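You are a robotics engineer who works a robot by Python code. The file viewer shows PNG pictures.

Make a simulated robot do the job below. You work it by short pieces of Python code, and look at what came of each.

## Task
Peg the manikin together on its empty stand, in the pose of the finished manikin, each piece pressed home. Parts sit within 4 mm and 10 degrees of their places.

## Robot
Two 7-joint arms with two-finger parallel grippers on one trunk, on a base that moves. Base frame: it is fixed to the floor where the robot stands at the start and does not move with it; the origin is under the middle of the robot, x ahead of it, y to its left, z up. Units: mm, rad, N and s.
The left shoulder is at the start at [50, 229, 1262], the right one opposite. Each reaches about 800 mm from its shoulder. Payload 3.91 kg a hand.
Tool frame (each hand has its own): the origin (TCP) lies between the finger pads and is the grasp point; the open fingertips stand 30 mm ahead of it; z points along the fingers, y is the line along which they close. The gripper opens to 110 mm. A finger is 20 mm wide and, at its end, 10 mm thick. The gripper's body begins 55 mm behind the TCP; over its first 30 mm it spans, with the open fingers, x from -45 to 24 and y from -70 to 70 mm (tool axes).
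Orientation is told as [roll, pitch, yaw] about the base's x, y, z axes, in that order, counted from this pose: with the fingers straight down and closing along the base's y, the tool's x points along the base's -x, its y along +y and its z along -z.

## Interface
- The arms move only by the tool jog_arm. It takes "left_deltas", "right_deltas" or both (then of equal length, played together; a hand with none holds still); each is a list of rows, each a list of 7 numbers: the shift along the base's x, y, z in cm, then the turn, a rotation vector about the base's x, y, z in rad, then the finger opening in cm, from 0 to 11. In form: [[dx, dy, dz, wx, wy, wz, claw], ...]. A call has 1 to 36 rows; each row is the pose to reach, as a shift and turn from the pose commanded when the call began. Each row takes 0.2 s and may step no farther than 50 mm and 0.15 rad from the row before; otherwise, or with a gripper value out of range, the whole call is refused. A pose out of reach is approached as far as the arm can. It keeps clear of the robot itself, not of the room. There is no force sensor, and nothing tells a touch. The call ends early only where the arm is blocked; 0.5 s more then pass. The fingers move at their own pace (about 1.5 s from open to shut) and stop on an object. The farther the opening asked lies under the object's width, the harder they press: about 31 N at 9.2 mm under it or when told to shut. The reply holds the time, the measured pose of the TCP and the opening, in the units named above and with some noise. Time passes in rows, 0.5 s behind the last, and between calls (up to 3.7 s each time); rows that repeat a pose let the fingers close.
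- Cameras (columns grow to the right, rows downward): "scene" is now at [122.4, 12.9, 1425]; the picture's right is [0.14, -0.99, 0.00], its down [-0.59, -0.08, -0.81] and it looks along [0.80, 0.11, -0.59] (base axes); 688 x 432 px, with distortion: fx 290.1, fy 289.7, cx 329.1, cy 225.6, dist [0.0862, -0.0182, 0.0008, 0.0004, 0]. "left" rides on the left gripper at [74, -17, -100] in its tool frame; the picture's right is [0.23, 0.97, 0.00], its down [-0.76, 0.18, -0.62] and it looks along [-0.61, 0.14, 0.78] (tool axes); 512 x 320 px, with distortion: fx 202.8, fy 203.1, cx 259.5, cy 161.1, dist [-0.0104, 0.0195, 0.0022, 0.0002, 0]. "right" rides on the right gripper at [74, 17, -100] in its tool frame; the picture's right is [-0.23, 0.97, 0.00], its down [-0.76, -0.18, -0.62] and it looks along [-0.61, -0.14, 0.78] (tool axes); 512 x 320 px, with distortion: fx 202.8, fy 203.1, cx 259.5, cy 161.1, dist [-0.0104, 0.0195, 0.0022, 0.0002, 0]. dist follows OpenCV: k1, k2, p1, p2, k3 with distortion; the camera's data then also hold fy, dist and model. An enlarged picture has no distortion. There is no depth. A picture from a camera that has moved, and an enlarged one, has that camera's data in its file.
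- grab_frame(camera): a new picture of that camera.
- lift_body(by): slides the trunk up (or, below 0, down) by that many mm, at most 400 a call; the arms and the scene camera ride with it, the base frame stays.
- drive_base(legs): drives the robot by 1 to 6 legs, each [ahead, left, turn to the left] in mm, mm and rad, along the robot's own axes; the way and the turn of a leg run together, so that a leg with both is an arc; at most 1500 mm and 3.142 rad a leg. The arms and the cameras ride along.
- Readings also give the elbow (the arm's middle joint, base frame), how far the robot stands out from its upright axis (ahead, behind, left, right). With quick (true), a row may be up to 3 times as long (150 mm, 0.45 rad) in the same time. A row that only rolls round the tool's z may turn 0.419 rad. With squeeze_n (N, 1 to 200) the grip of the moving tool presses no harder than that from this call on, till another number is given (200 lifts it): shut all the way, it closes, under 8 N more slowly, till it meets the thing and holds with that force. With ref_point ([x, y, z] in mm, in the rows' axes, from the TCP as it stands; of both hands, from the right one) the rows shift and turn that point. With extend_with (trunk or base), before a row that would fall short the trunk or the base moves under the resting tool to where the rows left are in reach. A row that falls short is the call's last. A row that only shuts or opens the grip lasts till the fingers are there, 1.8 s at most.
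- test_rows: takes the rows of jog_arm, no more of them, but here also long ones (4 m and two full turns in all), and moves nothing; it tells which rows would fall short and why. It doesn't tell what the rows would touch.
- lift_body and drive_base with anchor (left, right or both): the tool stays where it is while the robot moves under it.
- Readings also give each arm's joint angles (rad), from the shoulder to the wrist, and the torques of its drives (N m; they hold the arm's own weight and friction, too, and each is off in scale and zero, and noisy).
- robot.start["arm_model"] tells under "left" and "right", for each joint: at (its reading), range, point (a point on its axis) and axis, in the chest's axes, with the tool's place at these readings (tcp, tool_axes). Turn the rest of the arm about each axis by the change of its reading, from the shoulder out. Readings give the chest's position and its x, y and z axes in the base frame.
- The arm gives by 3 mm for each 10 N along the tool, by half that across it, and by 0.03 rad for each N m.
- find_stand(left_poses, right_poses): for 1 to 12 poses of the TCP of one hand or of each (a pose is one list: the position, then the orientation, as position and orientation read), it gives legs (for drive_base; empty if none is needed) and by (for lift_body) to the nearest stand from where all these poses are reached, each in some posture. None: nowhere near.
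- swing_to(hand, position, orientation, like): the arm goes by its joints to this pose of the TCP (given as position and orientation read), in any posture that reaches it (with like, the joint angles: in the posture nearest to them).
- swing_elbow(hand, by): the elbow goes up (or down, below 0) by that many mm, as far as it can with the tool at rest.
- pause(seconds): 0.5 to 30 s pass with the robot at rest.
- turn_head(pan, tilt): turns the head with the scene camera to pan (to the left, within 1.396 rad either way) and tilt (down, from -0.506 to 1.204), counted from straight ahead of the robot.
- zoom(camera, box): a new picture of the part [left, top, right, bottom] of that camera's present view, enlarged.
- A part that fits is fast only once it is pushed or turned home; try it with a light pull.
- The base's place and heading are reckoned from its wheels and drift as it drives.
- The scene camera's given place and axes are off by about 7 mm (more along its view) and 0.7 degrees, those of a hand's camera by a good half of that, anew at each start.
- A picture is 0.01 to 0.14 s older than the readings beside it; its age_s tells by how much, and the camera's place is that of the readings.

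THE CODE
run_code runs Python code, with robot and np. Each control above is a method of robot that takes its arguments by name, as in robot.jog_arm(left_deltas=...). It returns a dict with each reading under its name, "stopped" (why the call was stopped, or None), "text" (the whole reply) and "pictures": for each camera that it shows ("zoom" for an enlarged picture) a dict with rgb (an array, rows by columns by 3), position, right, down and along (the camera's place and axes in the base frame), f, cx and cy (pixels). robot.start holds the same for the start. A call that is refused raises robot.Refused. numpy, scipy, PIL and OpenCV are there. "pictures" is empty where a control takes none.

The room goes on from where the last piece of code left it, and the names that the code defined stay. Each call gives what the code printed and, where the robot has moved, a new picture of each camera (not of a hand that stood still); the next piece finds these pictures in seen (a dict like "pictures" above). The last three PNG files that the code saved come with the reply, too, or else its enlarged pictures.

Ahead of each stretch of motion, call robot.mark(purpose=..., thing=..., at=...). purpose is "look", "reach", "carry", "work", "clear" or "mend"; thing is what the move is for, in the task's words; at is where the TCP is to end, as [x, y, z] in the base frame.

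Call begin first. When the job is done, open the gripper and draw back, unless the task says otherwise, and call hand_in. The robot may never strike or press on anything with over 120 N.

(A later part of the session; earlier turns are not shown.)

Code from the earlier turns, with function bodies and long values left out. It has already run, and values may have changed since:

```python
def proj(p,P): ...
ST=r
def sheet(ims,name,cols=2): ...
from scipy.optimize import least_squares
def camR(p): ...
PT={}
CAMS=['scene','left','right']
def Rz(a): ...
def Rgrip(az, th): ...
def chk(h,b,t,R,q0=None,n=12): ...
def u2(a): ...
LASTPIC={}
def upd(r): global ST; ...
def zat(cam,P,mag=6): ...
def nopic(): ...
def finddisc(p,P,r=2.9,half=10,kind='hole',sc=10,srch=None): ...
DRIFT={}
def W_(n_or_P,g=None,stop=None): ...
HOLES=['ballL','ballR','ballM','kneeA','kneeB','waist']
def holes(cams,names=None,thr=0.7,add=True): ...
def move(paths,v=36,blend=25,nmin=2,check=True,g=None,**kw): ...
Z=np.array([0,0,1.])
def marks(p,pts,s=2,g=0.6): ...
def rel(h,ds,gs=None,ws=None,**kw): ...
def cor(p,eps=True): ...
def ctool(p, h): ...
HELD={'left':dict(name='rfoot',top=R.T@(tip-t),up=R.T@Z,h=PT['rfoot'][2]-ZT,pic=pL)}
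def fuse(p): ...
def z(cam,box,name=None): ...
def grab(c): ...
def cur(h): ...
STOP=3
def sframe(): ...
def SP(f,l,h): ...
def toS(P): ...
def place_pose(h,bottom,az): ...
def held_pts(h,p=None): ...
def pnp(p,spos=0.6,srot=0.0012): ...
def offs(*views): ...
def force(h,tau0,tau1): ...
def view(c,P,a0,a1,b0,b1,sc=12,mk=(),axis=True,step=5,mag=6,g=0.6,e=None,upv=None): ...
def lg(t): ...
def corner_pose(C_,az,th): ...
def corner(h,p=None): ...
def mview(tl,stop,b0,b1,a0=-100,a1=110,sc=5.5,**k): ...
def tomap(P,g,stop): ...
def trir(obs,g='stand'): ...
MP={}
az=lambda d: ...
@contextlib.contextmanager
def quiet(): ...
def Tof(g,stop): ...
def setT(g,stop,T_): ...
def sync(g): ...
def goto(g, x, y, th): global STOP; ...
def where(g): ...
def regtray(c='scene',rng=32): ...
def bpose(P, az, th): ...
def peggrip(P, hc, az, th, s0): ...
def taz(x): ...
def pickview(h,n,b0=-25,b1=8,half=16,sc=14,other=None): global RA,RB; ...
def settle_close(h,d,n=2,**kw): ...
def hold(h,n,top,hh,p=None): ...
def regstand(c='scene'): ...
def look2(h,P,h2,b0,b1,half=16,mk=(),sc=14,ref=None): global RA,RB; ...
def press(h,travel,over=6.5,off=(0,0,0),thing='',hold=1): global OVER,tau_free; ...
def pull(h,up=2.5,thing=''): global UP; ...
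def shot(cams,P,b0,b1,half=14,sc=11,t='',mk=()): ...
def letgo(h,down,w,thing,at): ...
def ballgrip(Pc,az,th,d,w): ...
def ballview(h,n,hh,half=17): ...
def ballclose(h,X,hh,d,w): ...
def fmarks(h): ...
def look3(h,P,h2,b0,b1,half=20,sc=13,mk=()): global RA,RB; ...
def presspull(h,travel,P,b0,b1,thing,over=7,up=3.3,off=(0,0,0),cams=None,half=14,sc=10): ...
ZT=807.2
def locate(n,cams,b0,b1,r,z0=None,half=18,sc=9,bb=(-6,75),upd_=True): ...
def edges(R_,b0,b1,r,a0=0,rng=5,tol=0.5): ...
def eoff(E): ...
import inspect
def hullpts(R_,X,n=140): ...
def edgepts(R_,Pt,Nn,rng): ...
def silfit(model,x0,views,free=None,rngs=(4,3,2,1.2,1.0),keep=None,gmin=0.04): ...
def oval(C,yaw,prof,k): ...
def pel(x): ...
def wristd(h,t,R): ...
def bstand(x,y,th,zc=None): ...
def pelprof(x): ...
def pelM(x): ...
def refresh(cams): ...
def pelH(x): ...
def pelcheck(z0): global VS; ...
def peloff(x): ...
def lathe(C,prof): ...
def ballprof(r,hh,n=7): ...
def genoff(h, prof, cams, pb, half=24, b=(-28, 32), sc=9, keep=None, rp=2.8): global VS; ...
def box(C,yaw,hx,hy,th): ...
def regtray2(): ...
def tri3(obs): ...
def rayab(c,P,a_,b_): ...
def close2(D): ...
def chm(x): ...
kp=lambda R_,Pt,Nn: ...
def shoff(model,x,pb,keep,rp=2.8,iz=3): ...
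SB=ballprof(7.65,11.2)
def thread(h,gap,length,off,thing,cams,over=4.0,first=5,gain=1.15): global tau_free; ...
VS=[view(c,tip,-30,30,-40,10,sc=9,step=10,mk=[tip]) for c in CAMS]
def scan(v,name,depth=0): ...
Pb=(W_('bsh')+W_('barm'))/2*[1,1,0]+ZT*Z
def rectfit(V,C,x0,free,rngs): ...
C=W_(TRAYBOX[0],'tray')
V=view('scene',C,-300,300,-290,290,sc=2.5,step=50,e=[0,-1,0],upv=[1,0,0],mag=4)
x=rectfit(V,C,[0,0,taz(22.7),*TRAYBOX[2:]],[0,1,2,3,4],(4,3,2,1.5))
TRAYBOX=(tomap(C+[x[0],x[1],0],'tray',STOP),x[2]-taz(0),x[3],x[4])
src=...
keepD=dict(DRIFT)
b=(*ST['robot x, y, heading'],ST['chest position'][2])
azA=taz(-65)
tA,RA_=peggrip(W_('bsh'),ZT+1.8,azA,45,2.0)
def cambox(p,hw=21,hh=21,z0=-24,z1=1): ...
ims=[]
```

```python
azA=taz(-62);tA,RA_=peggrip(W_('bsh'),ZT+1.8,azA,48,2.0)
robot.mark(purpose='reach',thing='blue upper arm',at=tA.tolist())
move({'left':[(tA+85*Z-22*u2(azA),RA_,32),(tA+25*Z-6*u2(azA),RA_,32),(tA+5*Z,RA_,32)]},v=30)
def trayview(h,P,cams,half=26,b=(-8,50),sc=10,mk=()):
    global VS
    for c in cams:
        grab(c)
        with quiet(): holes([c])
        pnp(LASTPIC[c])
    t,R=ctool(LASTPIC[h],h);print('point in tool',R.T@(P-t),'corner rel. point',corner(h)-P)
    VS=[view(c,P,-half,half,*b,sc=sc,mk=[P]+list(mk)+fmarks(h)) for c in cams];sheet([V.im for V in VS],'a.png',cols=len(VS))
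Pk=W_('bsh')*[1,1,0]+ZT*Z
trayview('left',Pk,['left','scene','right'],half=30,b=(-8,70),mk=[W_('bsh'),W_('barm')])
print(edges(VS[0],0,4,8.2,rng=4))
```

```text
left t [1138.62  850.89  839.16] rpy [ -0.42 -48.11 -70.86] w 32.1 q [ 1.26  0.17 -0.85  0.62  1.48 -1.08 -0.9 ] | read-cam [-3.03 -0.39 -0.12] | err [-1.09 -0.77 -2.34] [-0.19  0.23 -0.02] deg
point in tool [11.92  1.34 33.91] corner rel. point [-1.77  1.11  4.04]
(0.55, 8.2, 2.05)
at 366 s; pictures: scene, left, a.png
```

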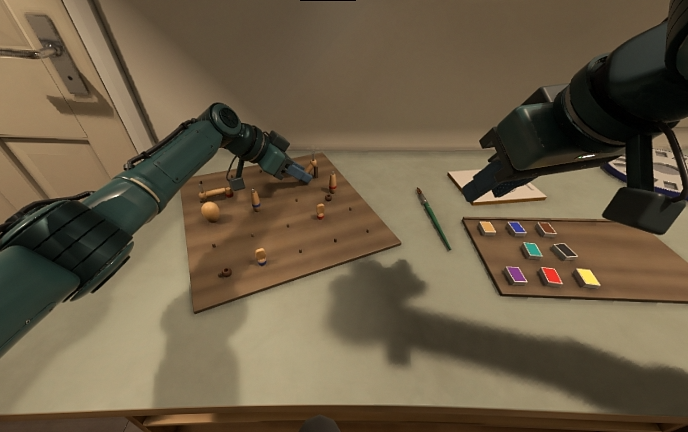

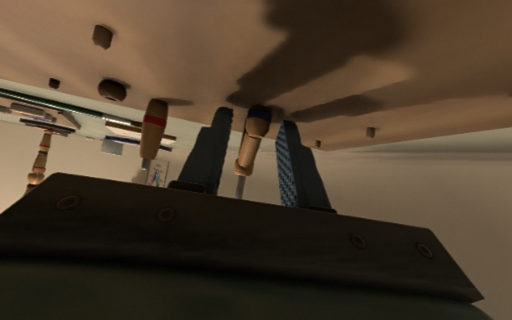

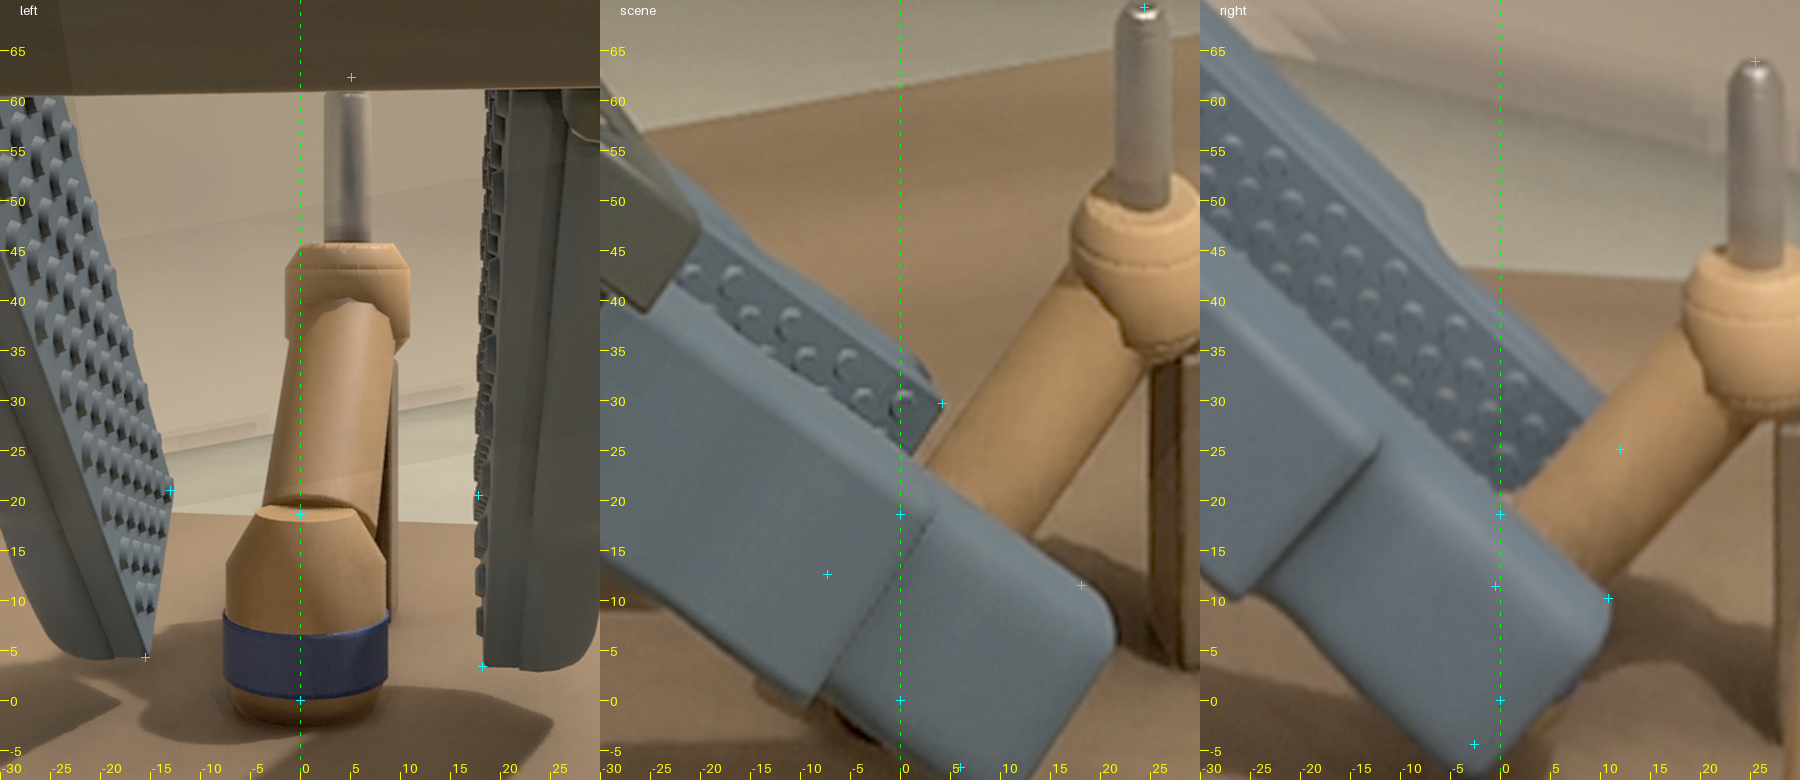

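```python
t,R=ctool(LASTPIC['left'],'left')
close2({'left':R@[0,0.8,0]-1.6*Z})
trayview('left',Pk,['left','scene','right'],half=30,b=(-8,70),mk=[W_('bsh'),W_('barm')])
print(edges(VS[0],0,4,8.2,rng=4),edges(VS[0],48,56,2.35,a0=4,rng=4))
```

```text
left t [1140.23  852.01  838.88] rpy [ -0.41 -48.09 -70.86] w 14.8 q [ 1.26  0.16 -0.85  0.6   1.48 -1.09 -0.91] | read-cam [-0.67 -0.61  0.84]
point in tool [11.55 -0.24 34.41] corner rel. point [-0.48  2.22  4.1 ]
(-0.25, 8.25, 1.9) (7.85, 2.8, 2.12)
at 368 s; pictures: scene, left, a.png
```

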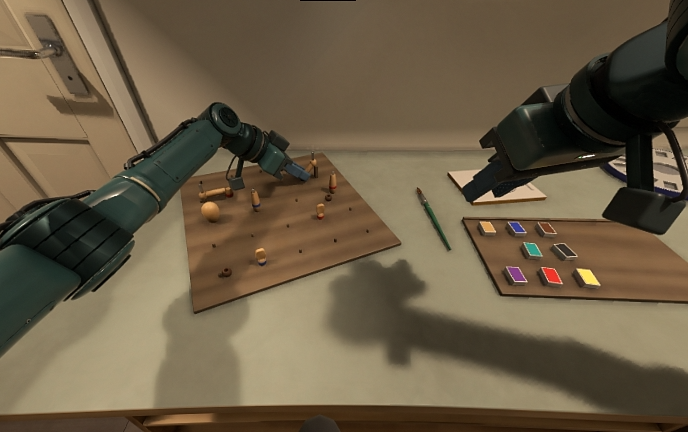

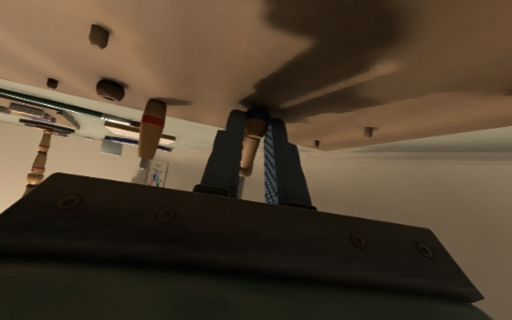

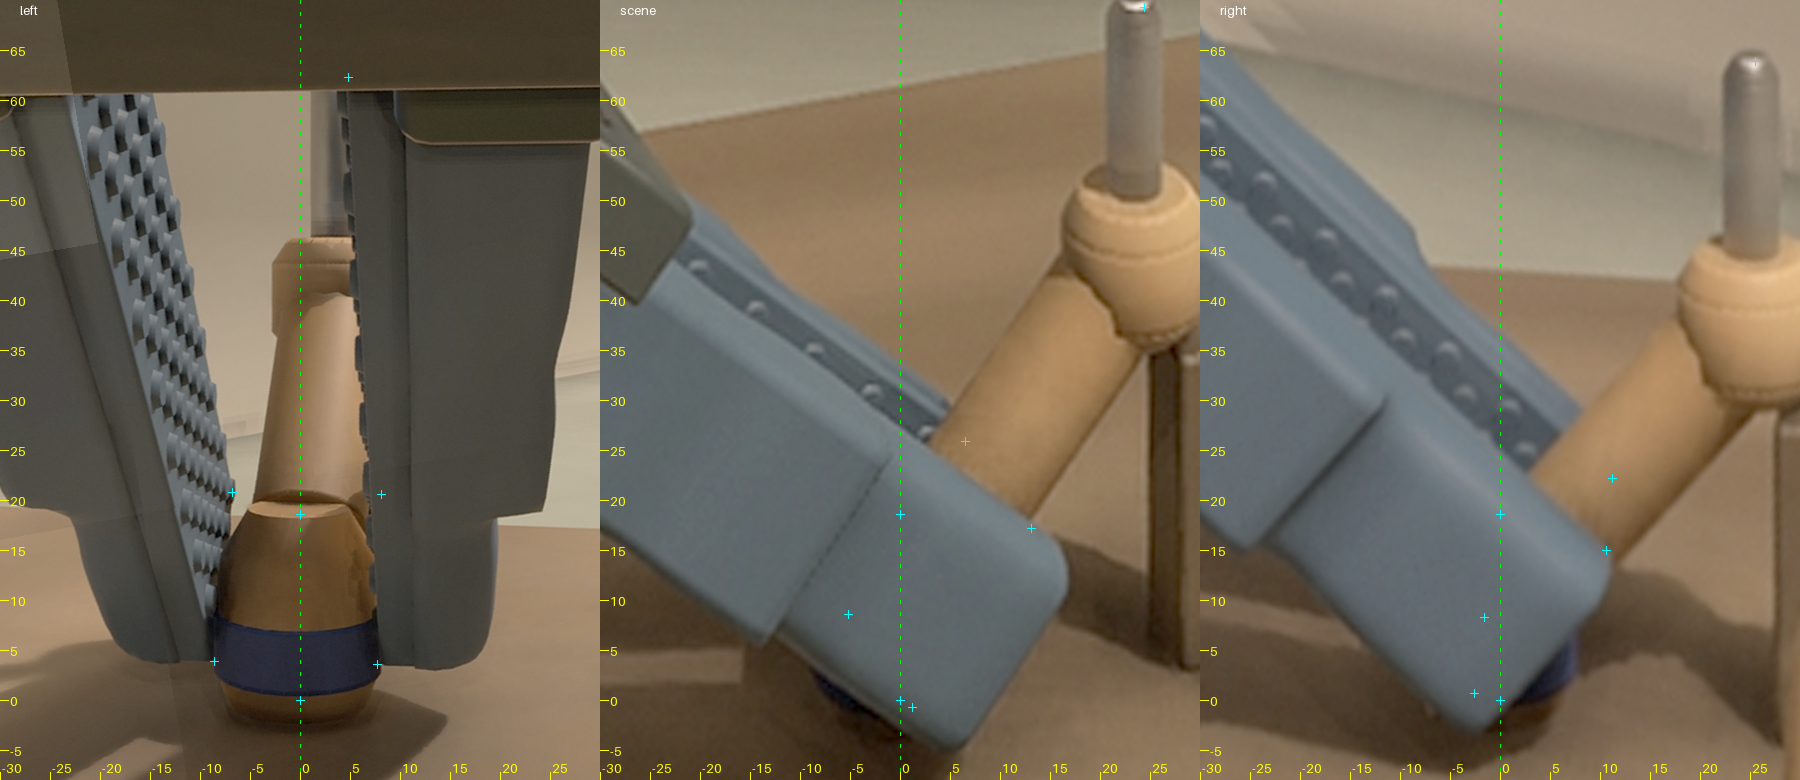

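```python
hold('left','barm',W_('bsh')*[1,1,0]+(ZT+18.9)*Z,18.7);HELD['left']['top'][1]=0
t,R=ctool(LASTPIC['left'],'left');HELD['left']['dir']=R.T@u2(taz(-66.3))
azB=taz(-4);tB,RB_=ballgrip(W_('ballM')*[1,1,0]+(ZT+5.5)*Z,azB,25,3.3,4.5)
Q={h:np.array(ST[h+'_joint angles']) for h in('left','right')};chk('right',b,tB,RB_)
cL=bpose([440,190,1010],-45,48);chk('left',b,*cL)
tl,Rl=cur('left');tr,Rr_=cur('right')
robot.mark(purpose='reach',thing='elbow ball (blue upper arm lifted in the other hand)',at=tB.tolist())
move({'left':[(tl+110*Z,Rl),cL],'right':[(tB+[-110,-90,140],Rgrip(azB+10,27)),(tB+75*Z-22*u2(azB),RB_,27),(tB+6*Z,RB_,27)]},v=32)
Xb=ballview('right','ballM',5.4)
```

```text
held barm [-2.52 -0.33 21.79] [-0.74 -0.   -0.67]
right err 0.0 0.000 q [ 1.45  0.07 -1.42  1.02  1.02 -1.39  1.01] margin 0.47 sh-wr 552 elbow [740. 619. 999.] wrist [ 972.  811. 1011.]
left err 0.0 0.000 q [ 1.25  1.17 -0.81  2.2   1.56 -1.2   0.23] margin 0.32 sh-wr 314 elbow [ 700. 1377. 1004.] wrist [ 816. 1134. 1137.]
left t [ 894.55 1017.27 1009.11] rpy [ -0.09 -47.91 -55.41] w 14.8 q [ 1.14  1.13 -0.68  2.21  1.54 -1.26  0.22] | read-cam [-1.3   0.86 -0.62] | err [-1.36 -0.12 -0.89] [ 0.04  0.1  -0.1 ] deg
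right t [1050.17  793.04  845.51] rpy [ -0.1  -25.06 -13.02] w 27.7 q [ 1.42  0.07 -1.35  1.04  0.96 -1.43  1.  ] | read-cam [ 0.47  0.53 -1.22] | err [0.09 0.68 0.41] [-0.1  -0.04  0.09] deg
hole off map [ 1.16 -0.89  0.  ] 0.91 centre in tool [ 6.71 -1.25 33.18] corner above tray 6.896137164663287
at 371 s; pictures: scene, right, left, a.png
```

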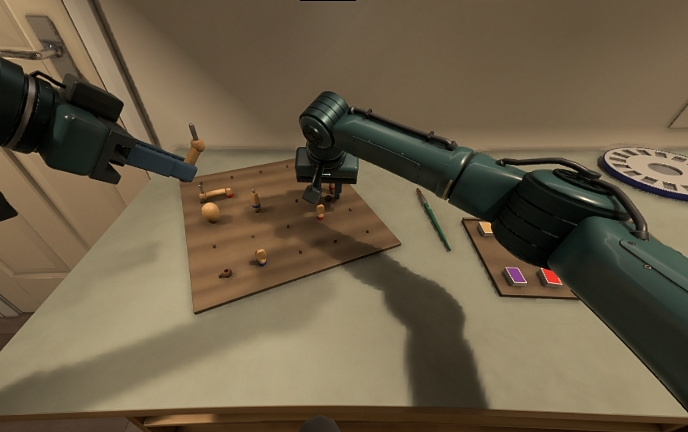

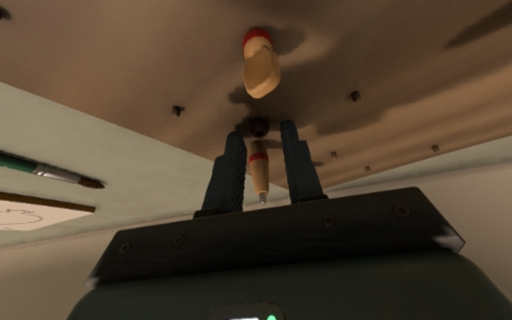

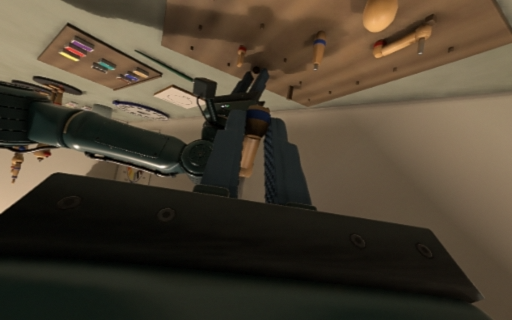

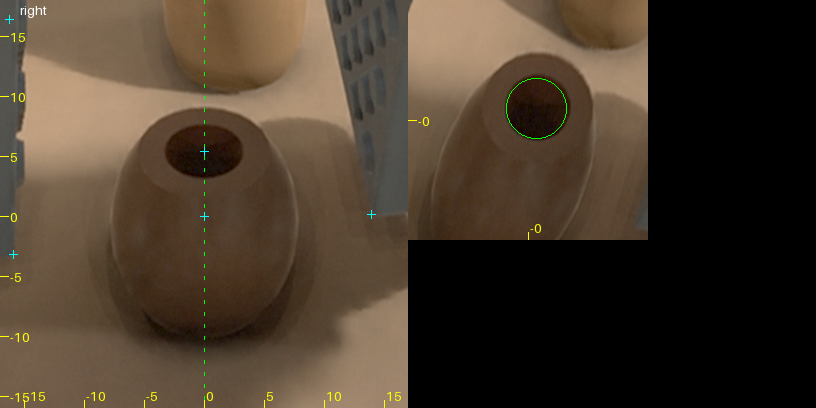

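```python
tr,Rr_=ctool(LASTPIC['right'],'right')
dR=(Xb-0.3*u2(azB)-5.0*Z)-(tr+Rr_@[5.4,0,26.8]);print(dR)
close2({'right':dR})
grab('right');grab('left')
t,R=ctool(LASTPIC['right'],'right');X,s,im=finddisc(zat('right',Xb),Xb,r=3.1,half=12);print(X-Xb,s,R.T@(X-5.4*Z-t),corner('right')[2]-ZT)
V1=view('right',X-5.3*Z,-20,20,-16,18,sc=12,mk=[X]+fmarks('right'))
V2=view('left',X-5.3*Z,-20,20,-16,18,sc=12,mk=[X]+fmarks('right'))
sheet([V1.im,V2.im],'a.png')
```

```text
[ 0.9  -1.5  -5.94]
right t [1050.26  791.72  840.14] rpy [ -0.04 -25.03 -13.03] w 13.6 q [ 1.41  0.07 -1.35  1.04  0.96 -1.42  1.  ] | read-cam [-0.72  0.36 -0.28]
[-0.21 -0.16  0.  ] 0.7146307 [ 4.94 -0.23 28.09] 1.52885029435879
at 373 s; pictures: scene, right, a.png
```

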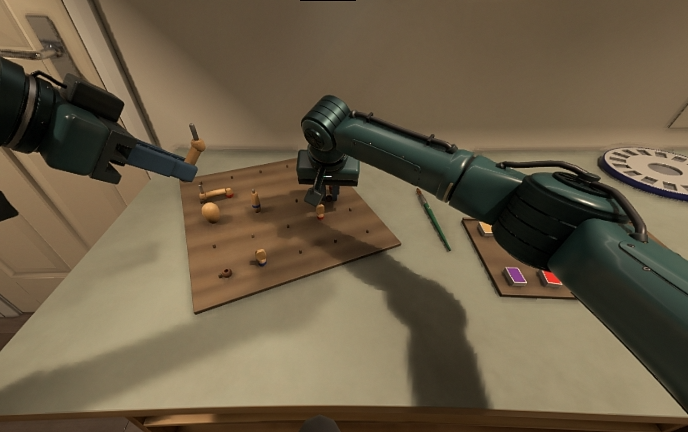

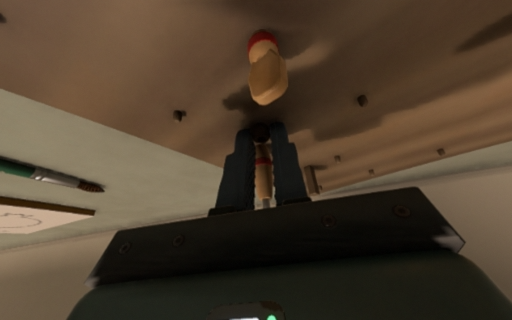

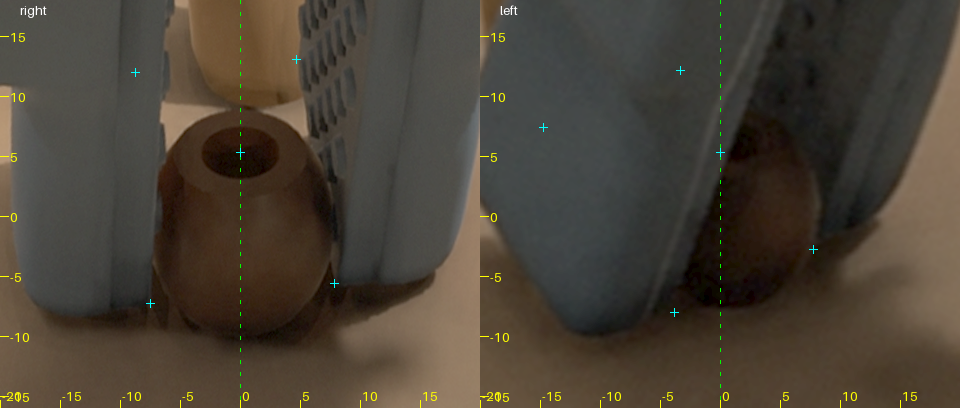

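```python
hold('right','ballM',X,11.0);HELD['right']['top'][1]=0
HOLES.remove('ballM')
def handdist(h,t,R,pts,w=None):
    # least distance of spheres (x,y,z,r) from a box model of the hand
    w=(w or 16)/2;sy=-17 if h=='left' else 17
    B={'finger+':([-10,w,-55],[10,w+17,30]),'finger-':([-10,-w-17,-55],[10,-w,30]),'rail':([-24,-70,-130],[24,70,-55]),'housing':([-45,-25,-130],[24,25,-55]),'camera':([40,sy-18,-132],[92,sy+18,-88]),'wrist':([-55,-55,-250],[55,55,-130])}
    P=(pts[:,:3]-t)@R;out={}
    for k,(lo,hi) in B.items(): out[k]=(np.linalg.norm(np.maximum(0,np.maximum(np.array(lo)-P,P-np.array(hi))),axis=1)-pts[:,3]).min()
    k=min(out,key=out.get);return k,round(float(out[k]),1)
def modelpts():
    o=[]
    def seg(A,B,r): o.extend([np.r_[A+(B-A)*s,r] for s in np.linspace(0,1,12)])
    m=lambda n:W_(MP[n],'stand')
    seg(m('elB'),m('elB')+80*Z,9);seg(m('elR'),m('elR')+80*Z,9);seg(m('shB'),m('elB'),9);seg(m('shR'),m('elR'),9);seg(m('neck'),m('neck')+35*Z,16);seg(m('neck')-20*Z,m('neck')-260*Z,32)
    return np.array(o)
o,a=sframe();bs=bstand(330,215,-0.06,1185);Q={h:np.array(ST[h+'_joint angles']) for h in('left','right')}
for az_ in(-10,0,10,20,35):
    t,R=place_pose('right',SP(0,63.4,309),a-180+az_);print(az_,handdist('right',t,R,modelpts()),end=' ');chk('right',bs,t,R)
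def yawto(h,az_):
    # hand azimuth that turns the held part's 'dir' to az_
    t,R=place_pose(h,np.zeros(3),0);d=R@HELD[h]['dir'];return (az_-np.degrees(np.arctan2(d[1],d[0]))+180)%360-180
azs=yawto('left',a+90);print(azs,azs-(a-180))
t,R=place_pose('left',SP(0,37.6,263.4),azs);chk('left',bs,t,R);print(handdist('left',t,R,modelpts()))
```

```text
held ballM [ 2.65 -0.23 23.19] [-0.42 -0.   -0.91]
-10 ('rail', 36.0) right err 0.0 0.000 q [ 1.86  0.64 -1.51  1.69  1.39 -1.71  1.39] margin 0.29 sh-wr 436 elbow [ 428. -237. 1260.] wrist [ 640.  -33. 1325.]
0 ('rail', 26.3) right err 0.0 0.000 q [ 1.83  0.69 -1.46  1.72  1.39 -1.67  1.22] margin 0.34 sh-wr 429 elbow [ 420. -246. 1251.] wrist [ 632.  -46. 1325.]
10 ('rail', 20.7) right err 0.0 0.000 q [ 1.79  0.73 -1.42  1.73  1.4  -1.62  1.03] margin 0.38 sh-wr 425 elbow [ 412. -255. 1242.] wrist [ 626.  -61. 1325.]
20 ('rail', 16.7) right err 0.0 0.000 q [ 1.76  0.76 -1.37  1.74  1.43 -1.58  0.84] margin 0.42 sh-wr 424 elbow [ 406. -261. 1233.] wrist [ 623.  -76. 1325.]
35 ('rail', 7.4) right err 0.0 0.000 q [ 1.71  0.8  -1.3   1.72  1.5  -1.54  0.53] margin 0.47 sh-wr 429 elbow [ 398. -268. 1221.] wrist [ 623.  -98. 1325.]
-112.25594584860654 274.2822679791873
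left err 0.0 0.000 q [ 1.41 -0.04 -1.01  0.91  1.71 -1.34 -0.85] margin 0.36 sh-wr 566 elbow [ 630.  328. 1146.] wrist [ 783.   85. 1233.]
('finger+', 108.3)
at 373 s; pictures: none, as the robot has not moved
```

```python
robot.mark(purpose='carry',thing='blue upper arm and elbow ball to the stand',at=SP(0,37.6,290).tolist())
cR=bpose([410,-200,1020],5,25);tr,Rr_=cur('right')
move({'right':[(tr+85*Z-12*u2(azB),Rr_),cR]},v=36)
upd(robot.lift_body(by=150))
goto('stand',330,215,-0.06)
regstand()
o,a=sframe();tip=SP(0,37.6,271.7)
refresh(CAMS)
VS=[view(c,tip,-35,35,-30,30,sc=8,step=10,mk=[tip,SP(0,0,292.6)]) for c in CAMS]
for V in VS: print(edges(V,-7,-3,2.8,rng=3,tol=.2))
sheet([V.im for V in VS],'a.png',cols=3)
```

```text
right t [ 796.83  634.58 1020.55] rpy [  0.17 -24.92  -5.58] w 13.6 q [ 1.7   0.95 -1.12  2.17  1.55 -1.8   1.11] | read-cam [0.14 0.03 0.29] | err [ 0.63 -4.58  0.55] [ 0.16  0.06 -0.14] deg
base [237.6, 204.9, -0.243] dt 6.899999999999977
drift [-133.65  -89.21] -10.039620536175514
dot gap 83.9957603000645 robot in map [338.19 204.29  -0.07]
(-0.05, 2.8, 1.49)
(-0.4, 2.7, 1.83)
(-0.25, 2.7, 1.32)
at 385 s; pictures: scene, right, left, a.png
```

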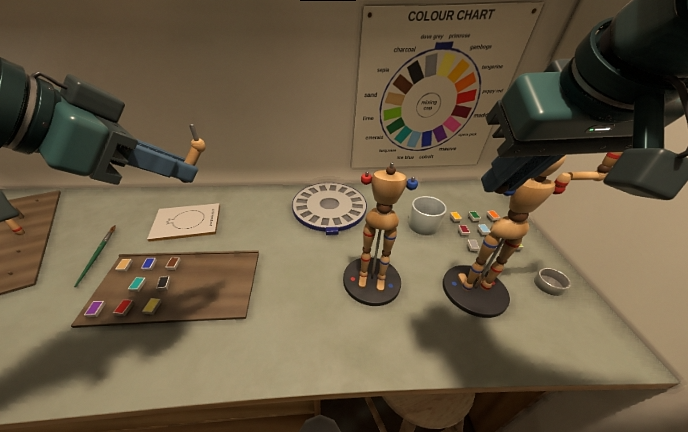

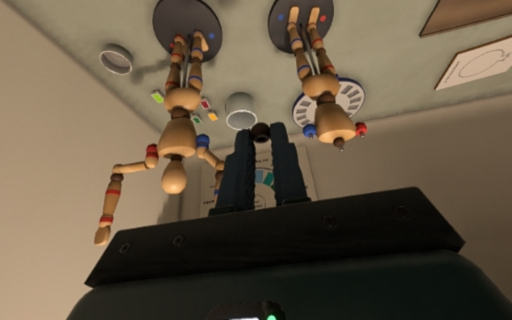

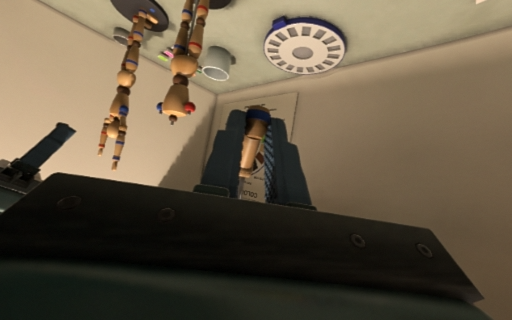

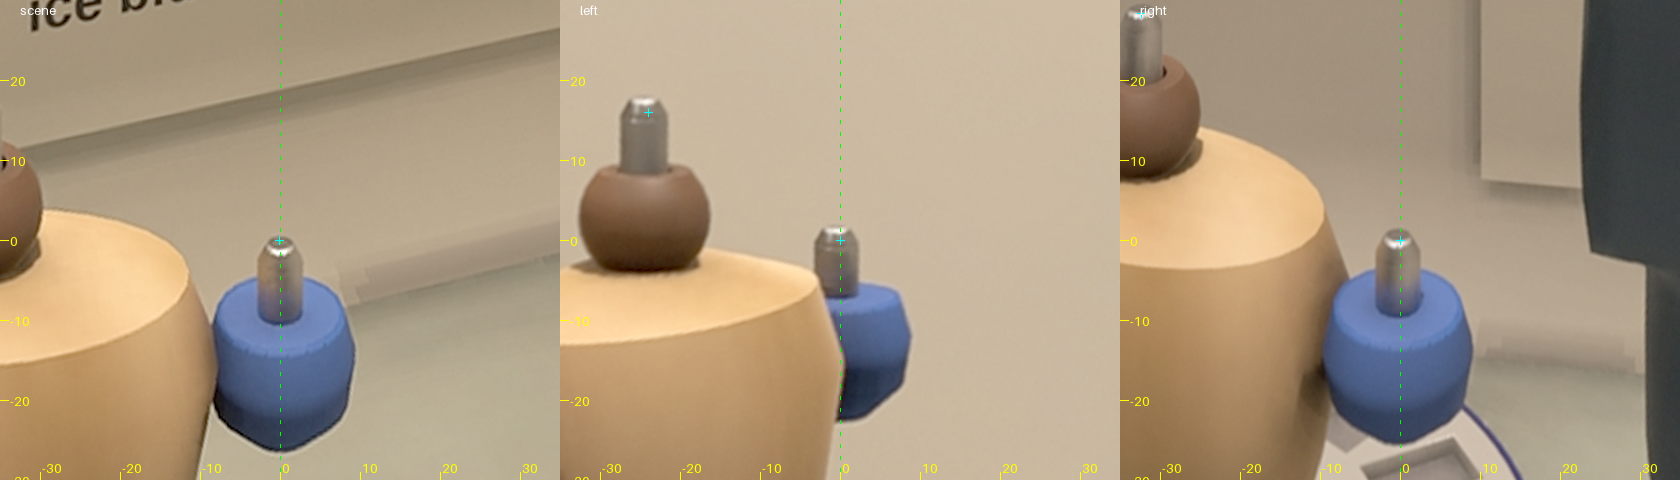

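```python
azs=yawto('left',a+90)
t1,R1=place_pose('left',tip+7*Z,azs)
robot.mark(purpose='carry',thing='blue upper arm onto the blue shoulder peg',at=(t1-15*Z).tolist())
move({'left':[(t1+42*Z+20*u2(a)-25*u2(azs),R1),(t1+18*Z,R1),(t1,R1)]},v=26)
def armlook(h,cams,half=34,b=(-25,75),sc=8,L=25.8,Ht=65.6):
    global VS
    refresh(cams);tp,bt=held_pts(h);t,R=ctool(LASTPIC[h],h);el=bt+L*(R@HELD[h]['dir'])+Ht*Z
    print('held bottom rel tip',bt-tip,'elbow tip in stand frame',toS(el))
    VS=[view(c,tip,-half,half,*b,sc=sc,step=10,mk=[tip,bt,el]) for c in cams];sheet([V.im for V in VS],'a.png',cols=len(VS))
armlook('left',['left','scene','right'])
```

```text
left t [ 726.88  -47.89 1120.47] rpy [  -0.39  -47.93 -111.07] w 14.8 q [ 1.39  0.01 -0.97  1.04  1.67 -1.37 -0.77] | read-cam [ 0.04  0.78 -0.35] | err [-0.84 -1.11 -0.6 ] [ 0.15 -0.07  0.25] deg
held bottom rel tip [-0.73 -1.06  6.35] elbow tip in stand frame [  0.08  64.67 343.58]
at 389 s; pictures: scene, left, a.png
```

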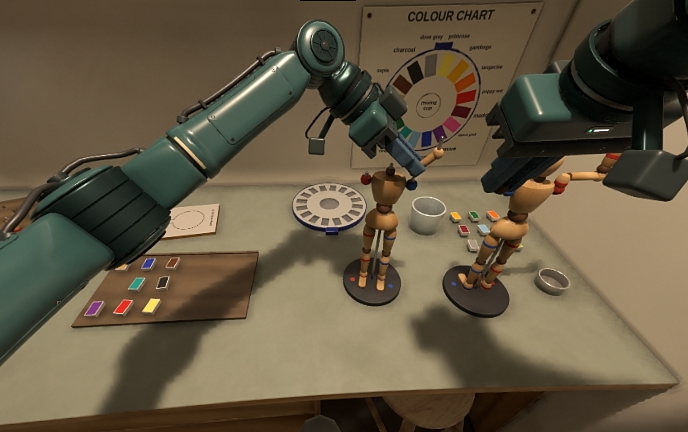

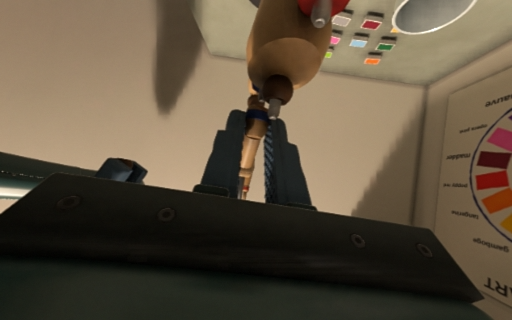

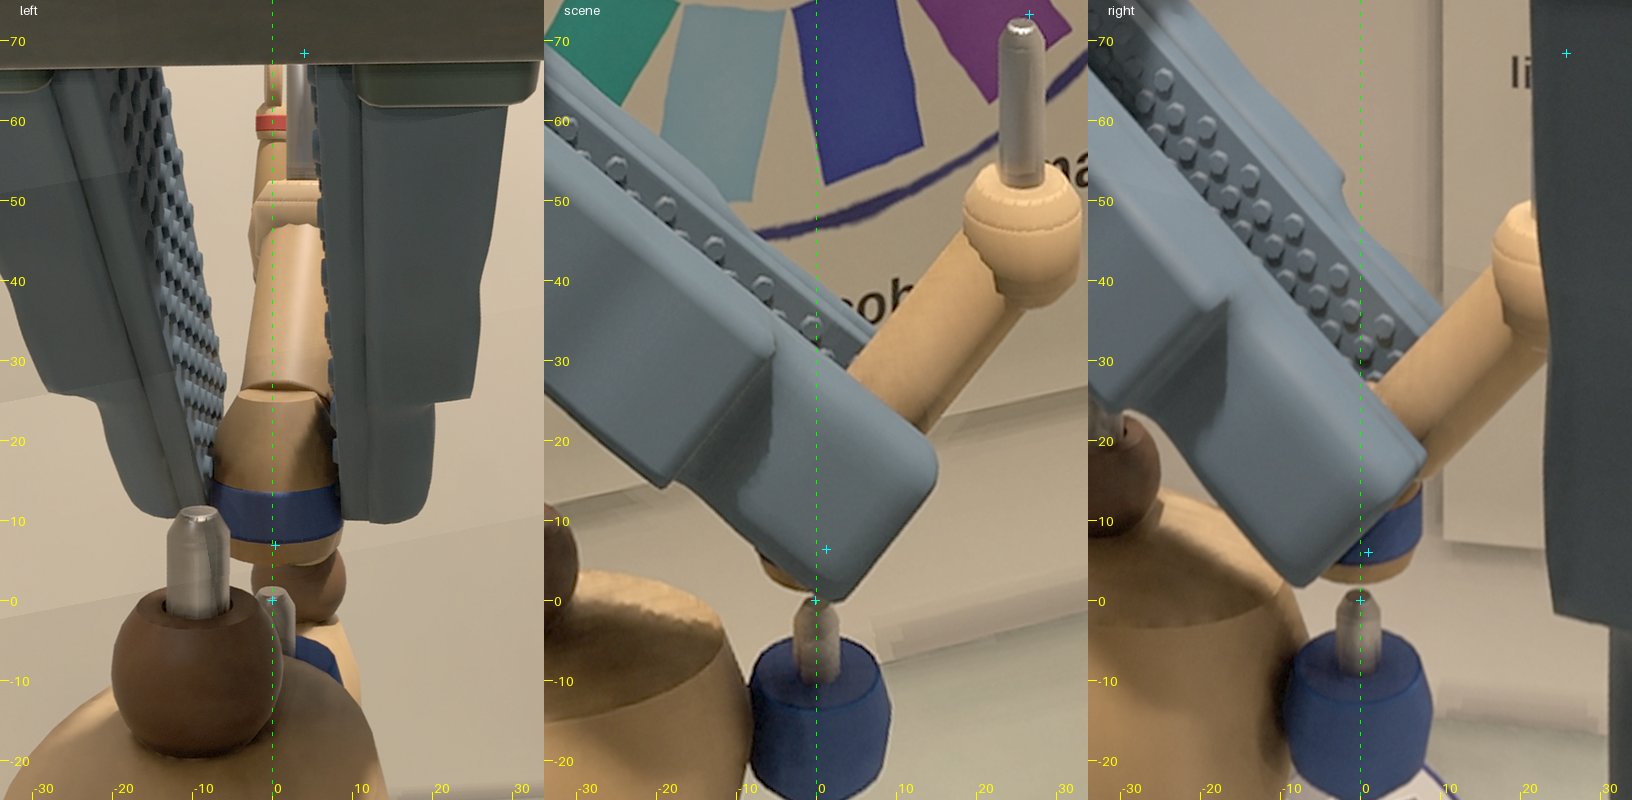

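```python
d=-0.35*VS[0].e-3.5*Z
rel('left',[d*.6,d,d])
armlook('left',['left','scene','right'],half=20,b=(-15,25),sc=14)
```

```text
held bottom rel tip [-0.15 -0.42  1.88] elbow tip in stand frame [ -0.19  63.85 339.1 ]
at 390 s; pictures: scene, left, a.png
```

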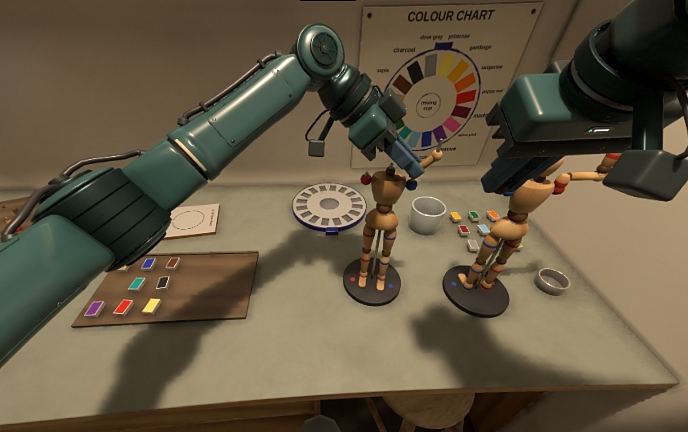

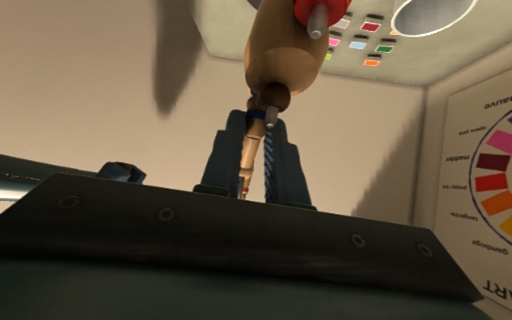

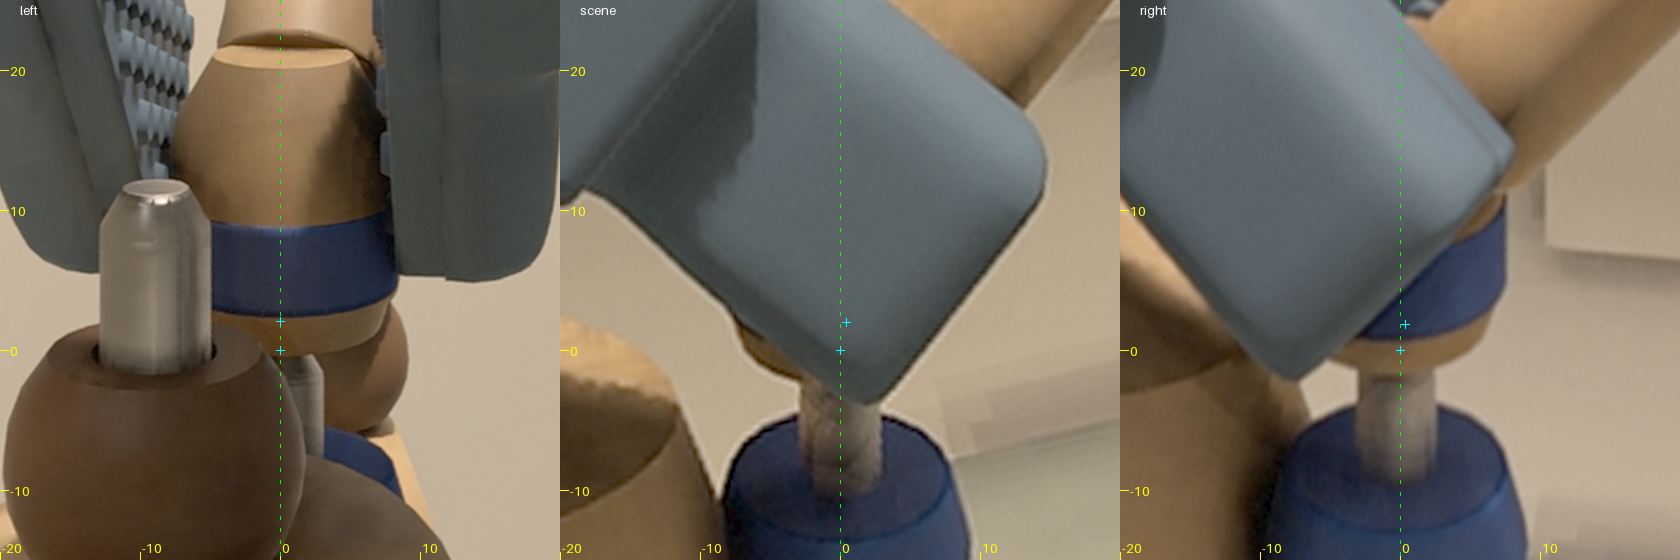

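```python
off=-0.45*VS[2].e
presspull('left',9.9,tip,-22,62,'blue upper arm',over=6,up=2.6,off=off,cams=['scene','right'],half=32,sc=7)
```

```text
pressed F [ 0.89 -3.81  8.89]
pressed right held top, bottom in stand frame [103.59 121.42 336.65] [103.61 121.4  325.65]
pulled F [  0.63  -1.77 -10.12]
pulled right held top, bottom in stand frame [102.81 121.54 337.18] [102.87 121.51 326.18]
at 393 s; pictures: scene, left, a.png
```

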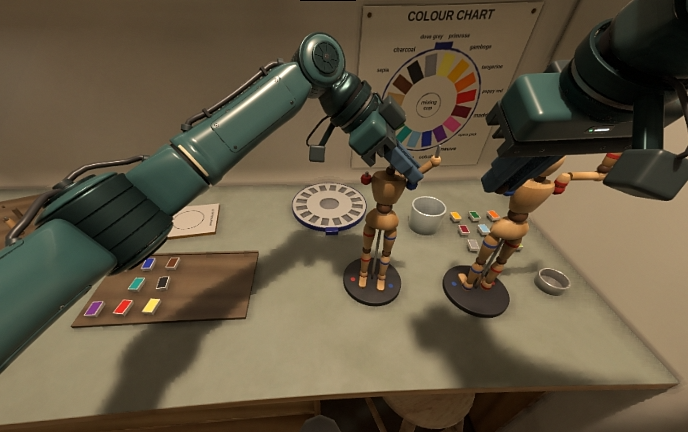

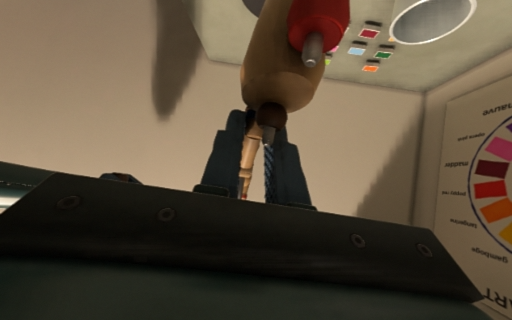

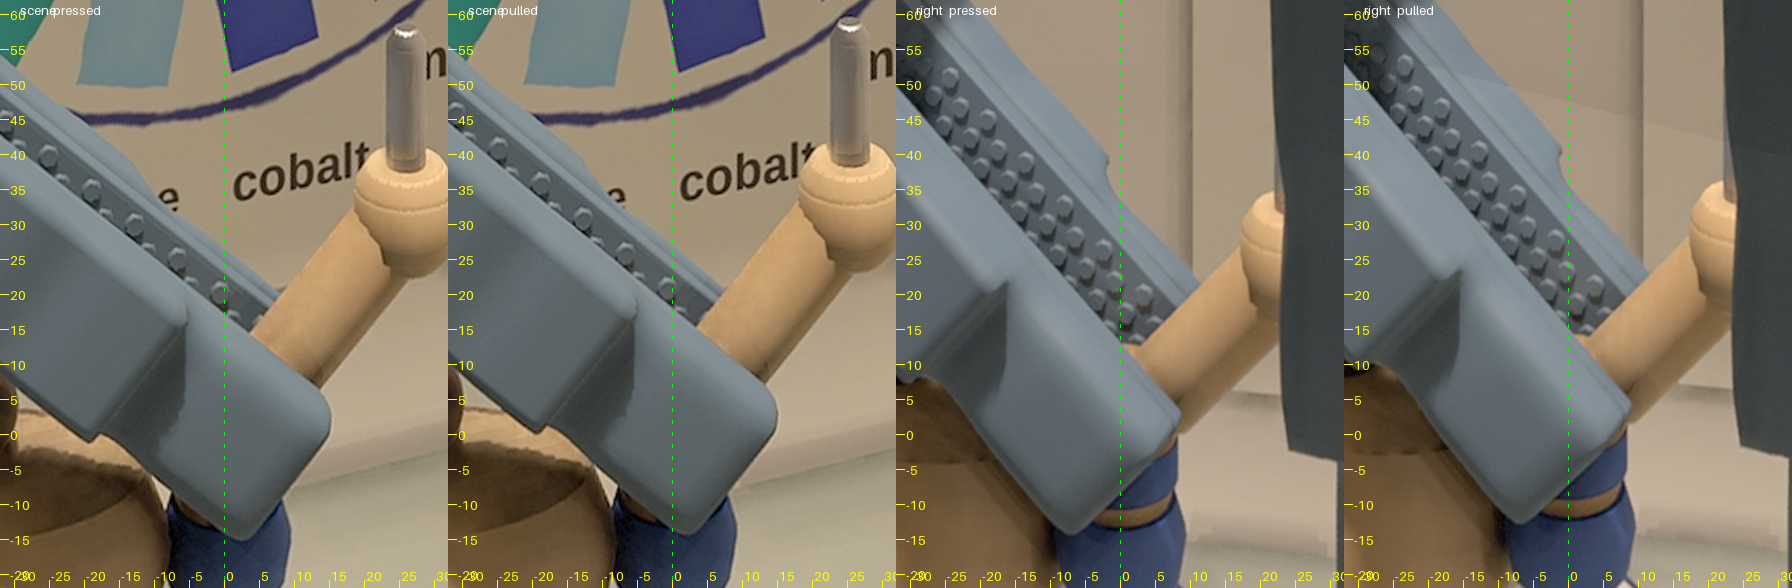

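```python
cL=bpose([440,170,1170],-40,40)
letgo('left',4.2,30,'blue upper arm',cL[0])
t,R=cur('left')
move({'left':[(t+32*Z-20*u2(azs),R),(t+55*Z-70*u2(azs)+25*u2(a),R),cL]},v=32)
refresh(CAMS)
tip=SP(0,63.4,329.0)
VS=[view(c,tip,-45,20,-85,10,sc=8,step=10,mk=[tip,SP(0,37.6,263.4)]) for c in CAMS]
for V in VS: print(edges(V,-15,-4,2.8,rng=3,tol=.2))
sheet([V.im for V in VS],'a.png',cols=3)
```

```text
left t [ 704.82  264.06 1169.57] rpy [  0.28 -39.89 -53.87] w 30.0 q [ 1.34  0.98 -0.8   2.17  1.48 -1.49  0.42] | read-cam [-0.64 -1.32  1.05] | err [-0.76  0.13 -0.43] [ 0.21 -0.11  0.23] deg
(0.85, 2.85, 1.61)
(0.35, 2.75, 2.41)
(0.6, 2.6, 0.74)
at 397 s; pictures: scene, left, a.png
```

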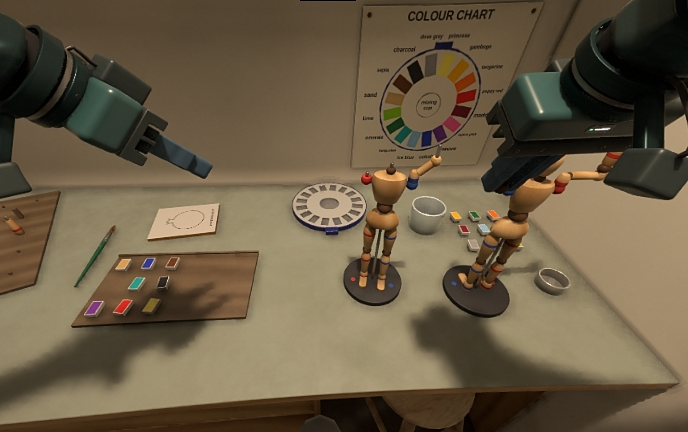

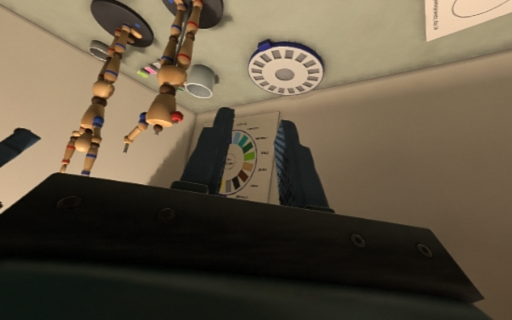

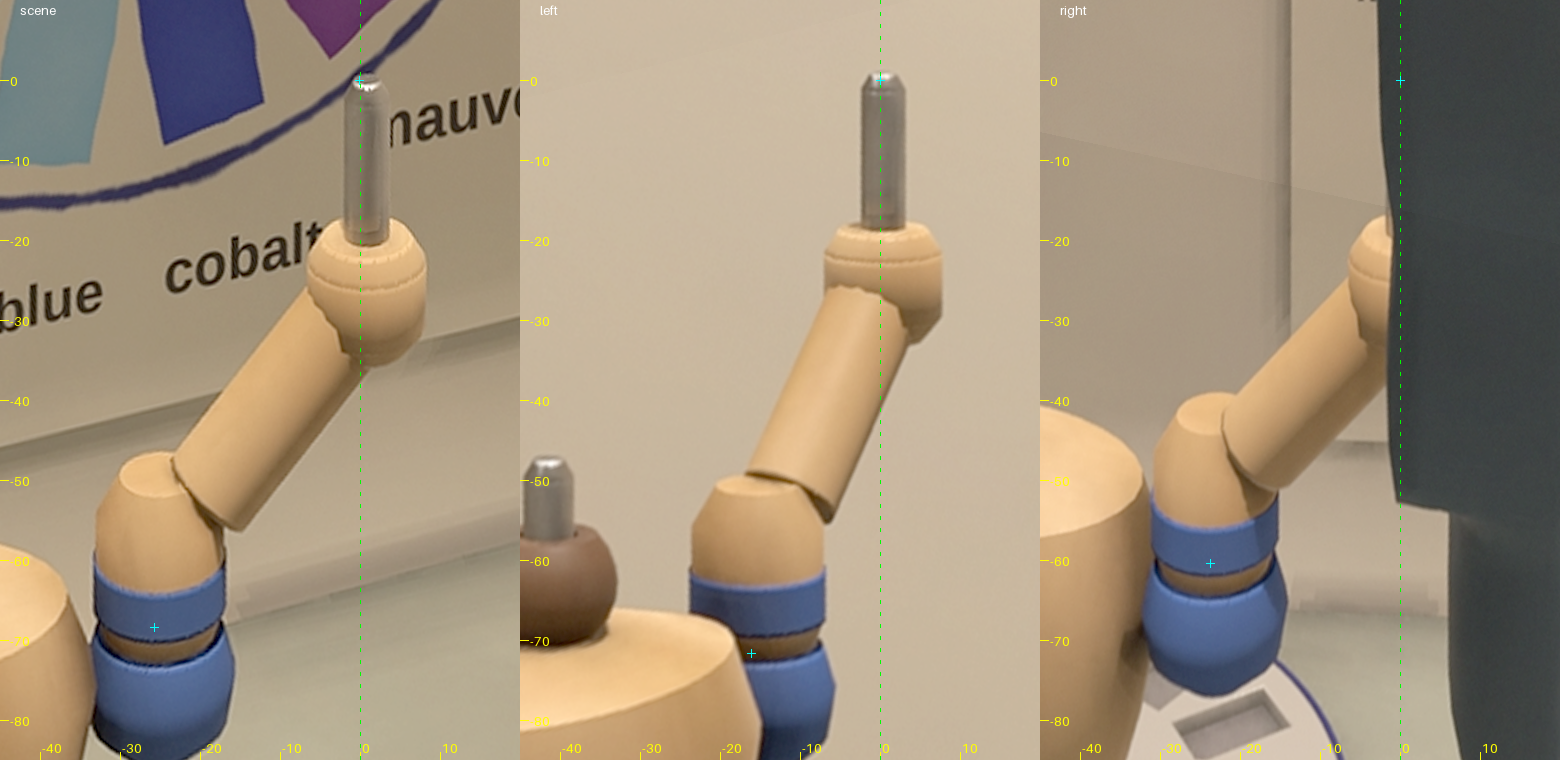

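```python
tip=SP(0,64.2,329.4);azs=a-180+5
t1,R1=place_pose('right',tip+6*Z,azs);print(handdist('right',t1,R1,modelpts()))
robot.mark(purpose='carry',thing='elbow ball onto the blue elbow peg',at=(t1-25*Z).tolist())
move({'right':[(t1+18*Z-25*u2(azs),R1),(t1,R1)]},v=22)
off=genoff('right',SB,['right','left','scene'],(-14,-6),half=18,b=(-22,24),sc=12)
```

```text
('rail', 36.9)
right t [ 702.71  -85.54 1180.4 ] rpy [  0.1  -25.02 -20.97] w 13.5 q [ 1.76  0.65 -1.29  1.71  1.37 -1.77  1.13] | read-cam [ 0.39  1.28 -0.61] | err [ 0.17 -0.87  0.87] [ 0.12 -0.03 -0.04] deg
held bottom rel tip [ 0.19 -0.8   6.87]
right part 1.09 z 6.8 peg (0.85, 2.8, 1.85)
left part 1.42 z 7.6 peg (-0.25, 2.75, 2.35)
scene part 1.15 z 5.1 peg (-0.25, 2.9, 1.72)
off [-1.84  0.23  0.  ] [0.43, 0.09, -0.5]
at 399 s; pictures: scene, right, a.png
```

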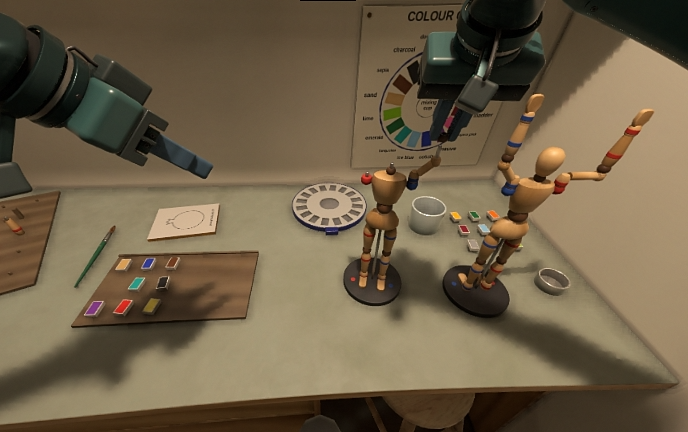

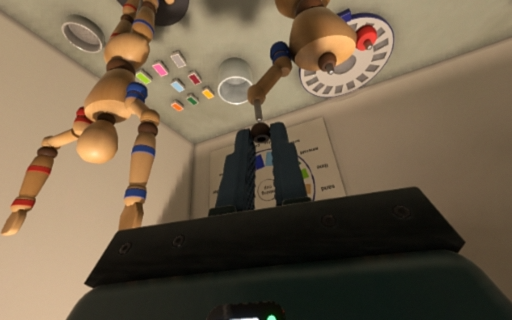

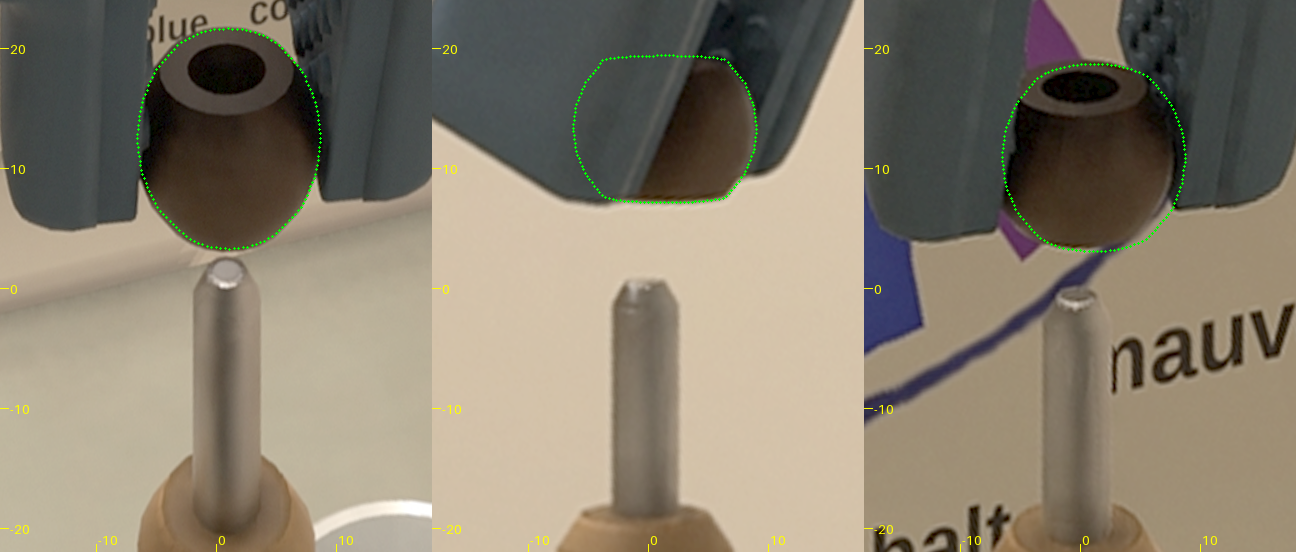

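```python
off=offs((VS[0],0.1),(VS[1],1.67),(VS[2],0.3));print(off)
d=-off*0.85-4.2*Z
rel('right',[d*.6,d,d])
off=genoff('right',SB,['right','left','scene'],(-14,-6),half=18,b=(-22,24),sc=12)
```

```text
[-1.87  0.95  0.  ]
held bottom rel tip [ 2.07 -1.62  2.61]
right part 0.91 z 2.6 peg (0.1, 2.75, 1.86)
left part 0.91 z 4.0 peg (-0.15, 2.75, 2.4)
scene part 0.99 z 1.3 peg (-0.0, 2.9, 1.66)
off [-1.   -0.43  0.  ] [0.04, 0.01, -0.05]
at 400 s; pictures: scene, right, a.png
```

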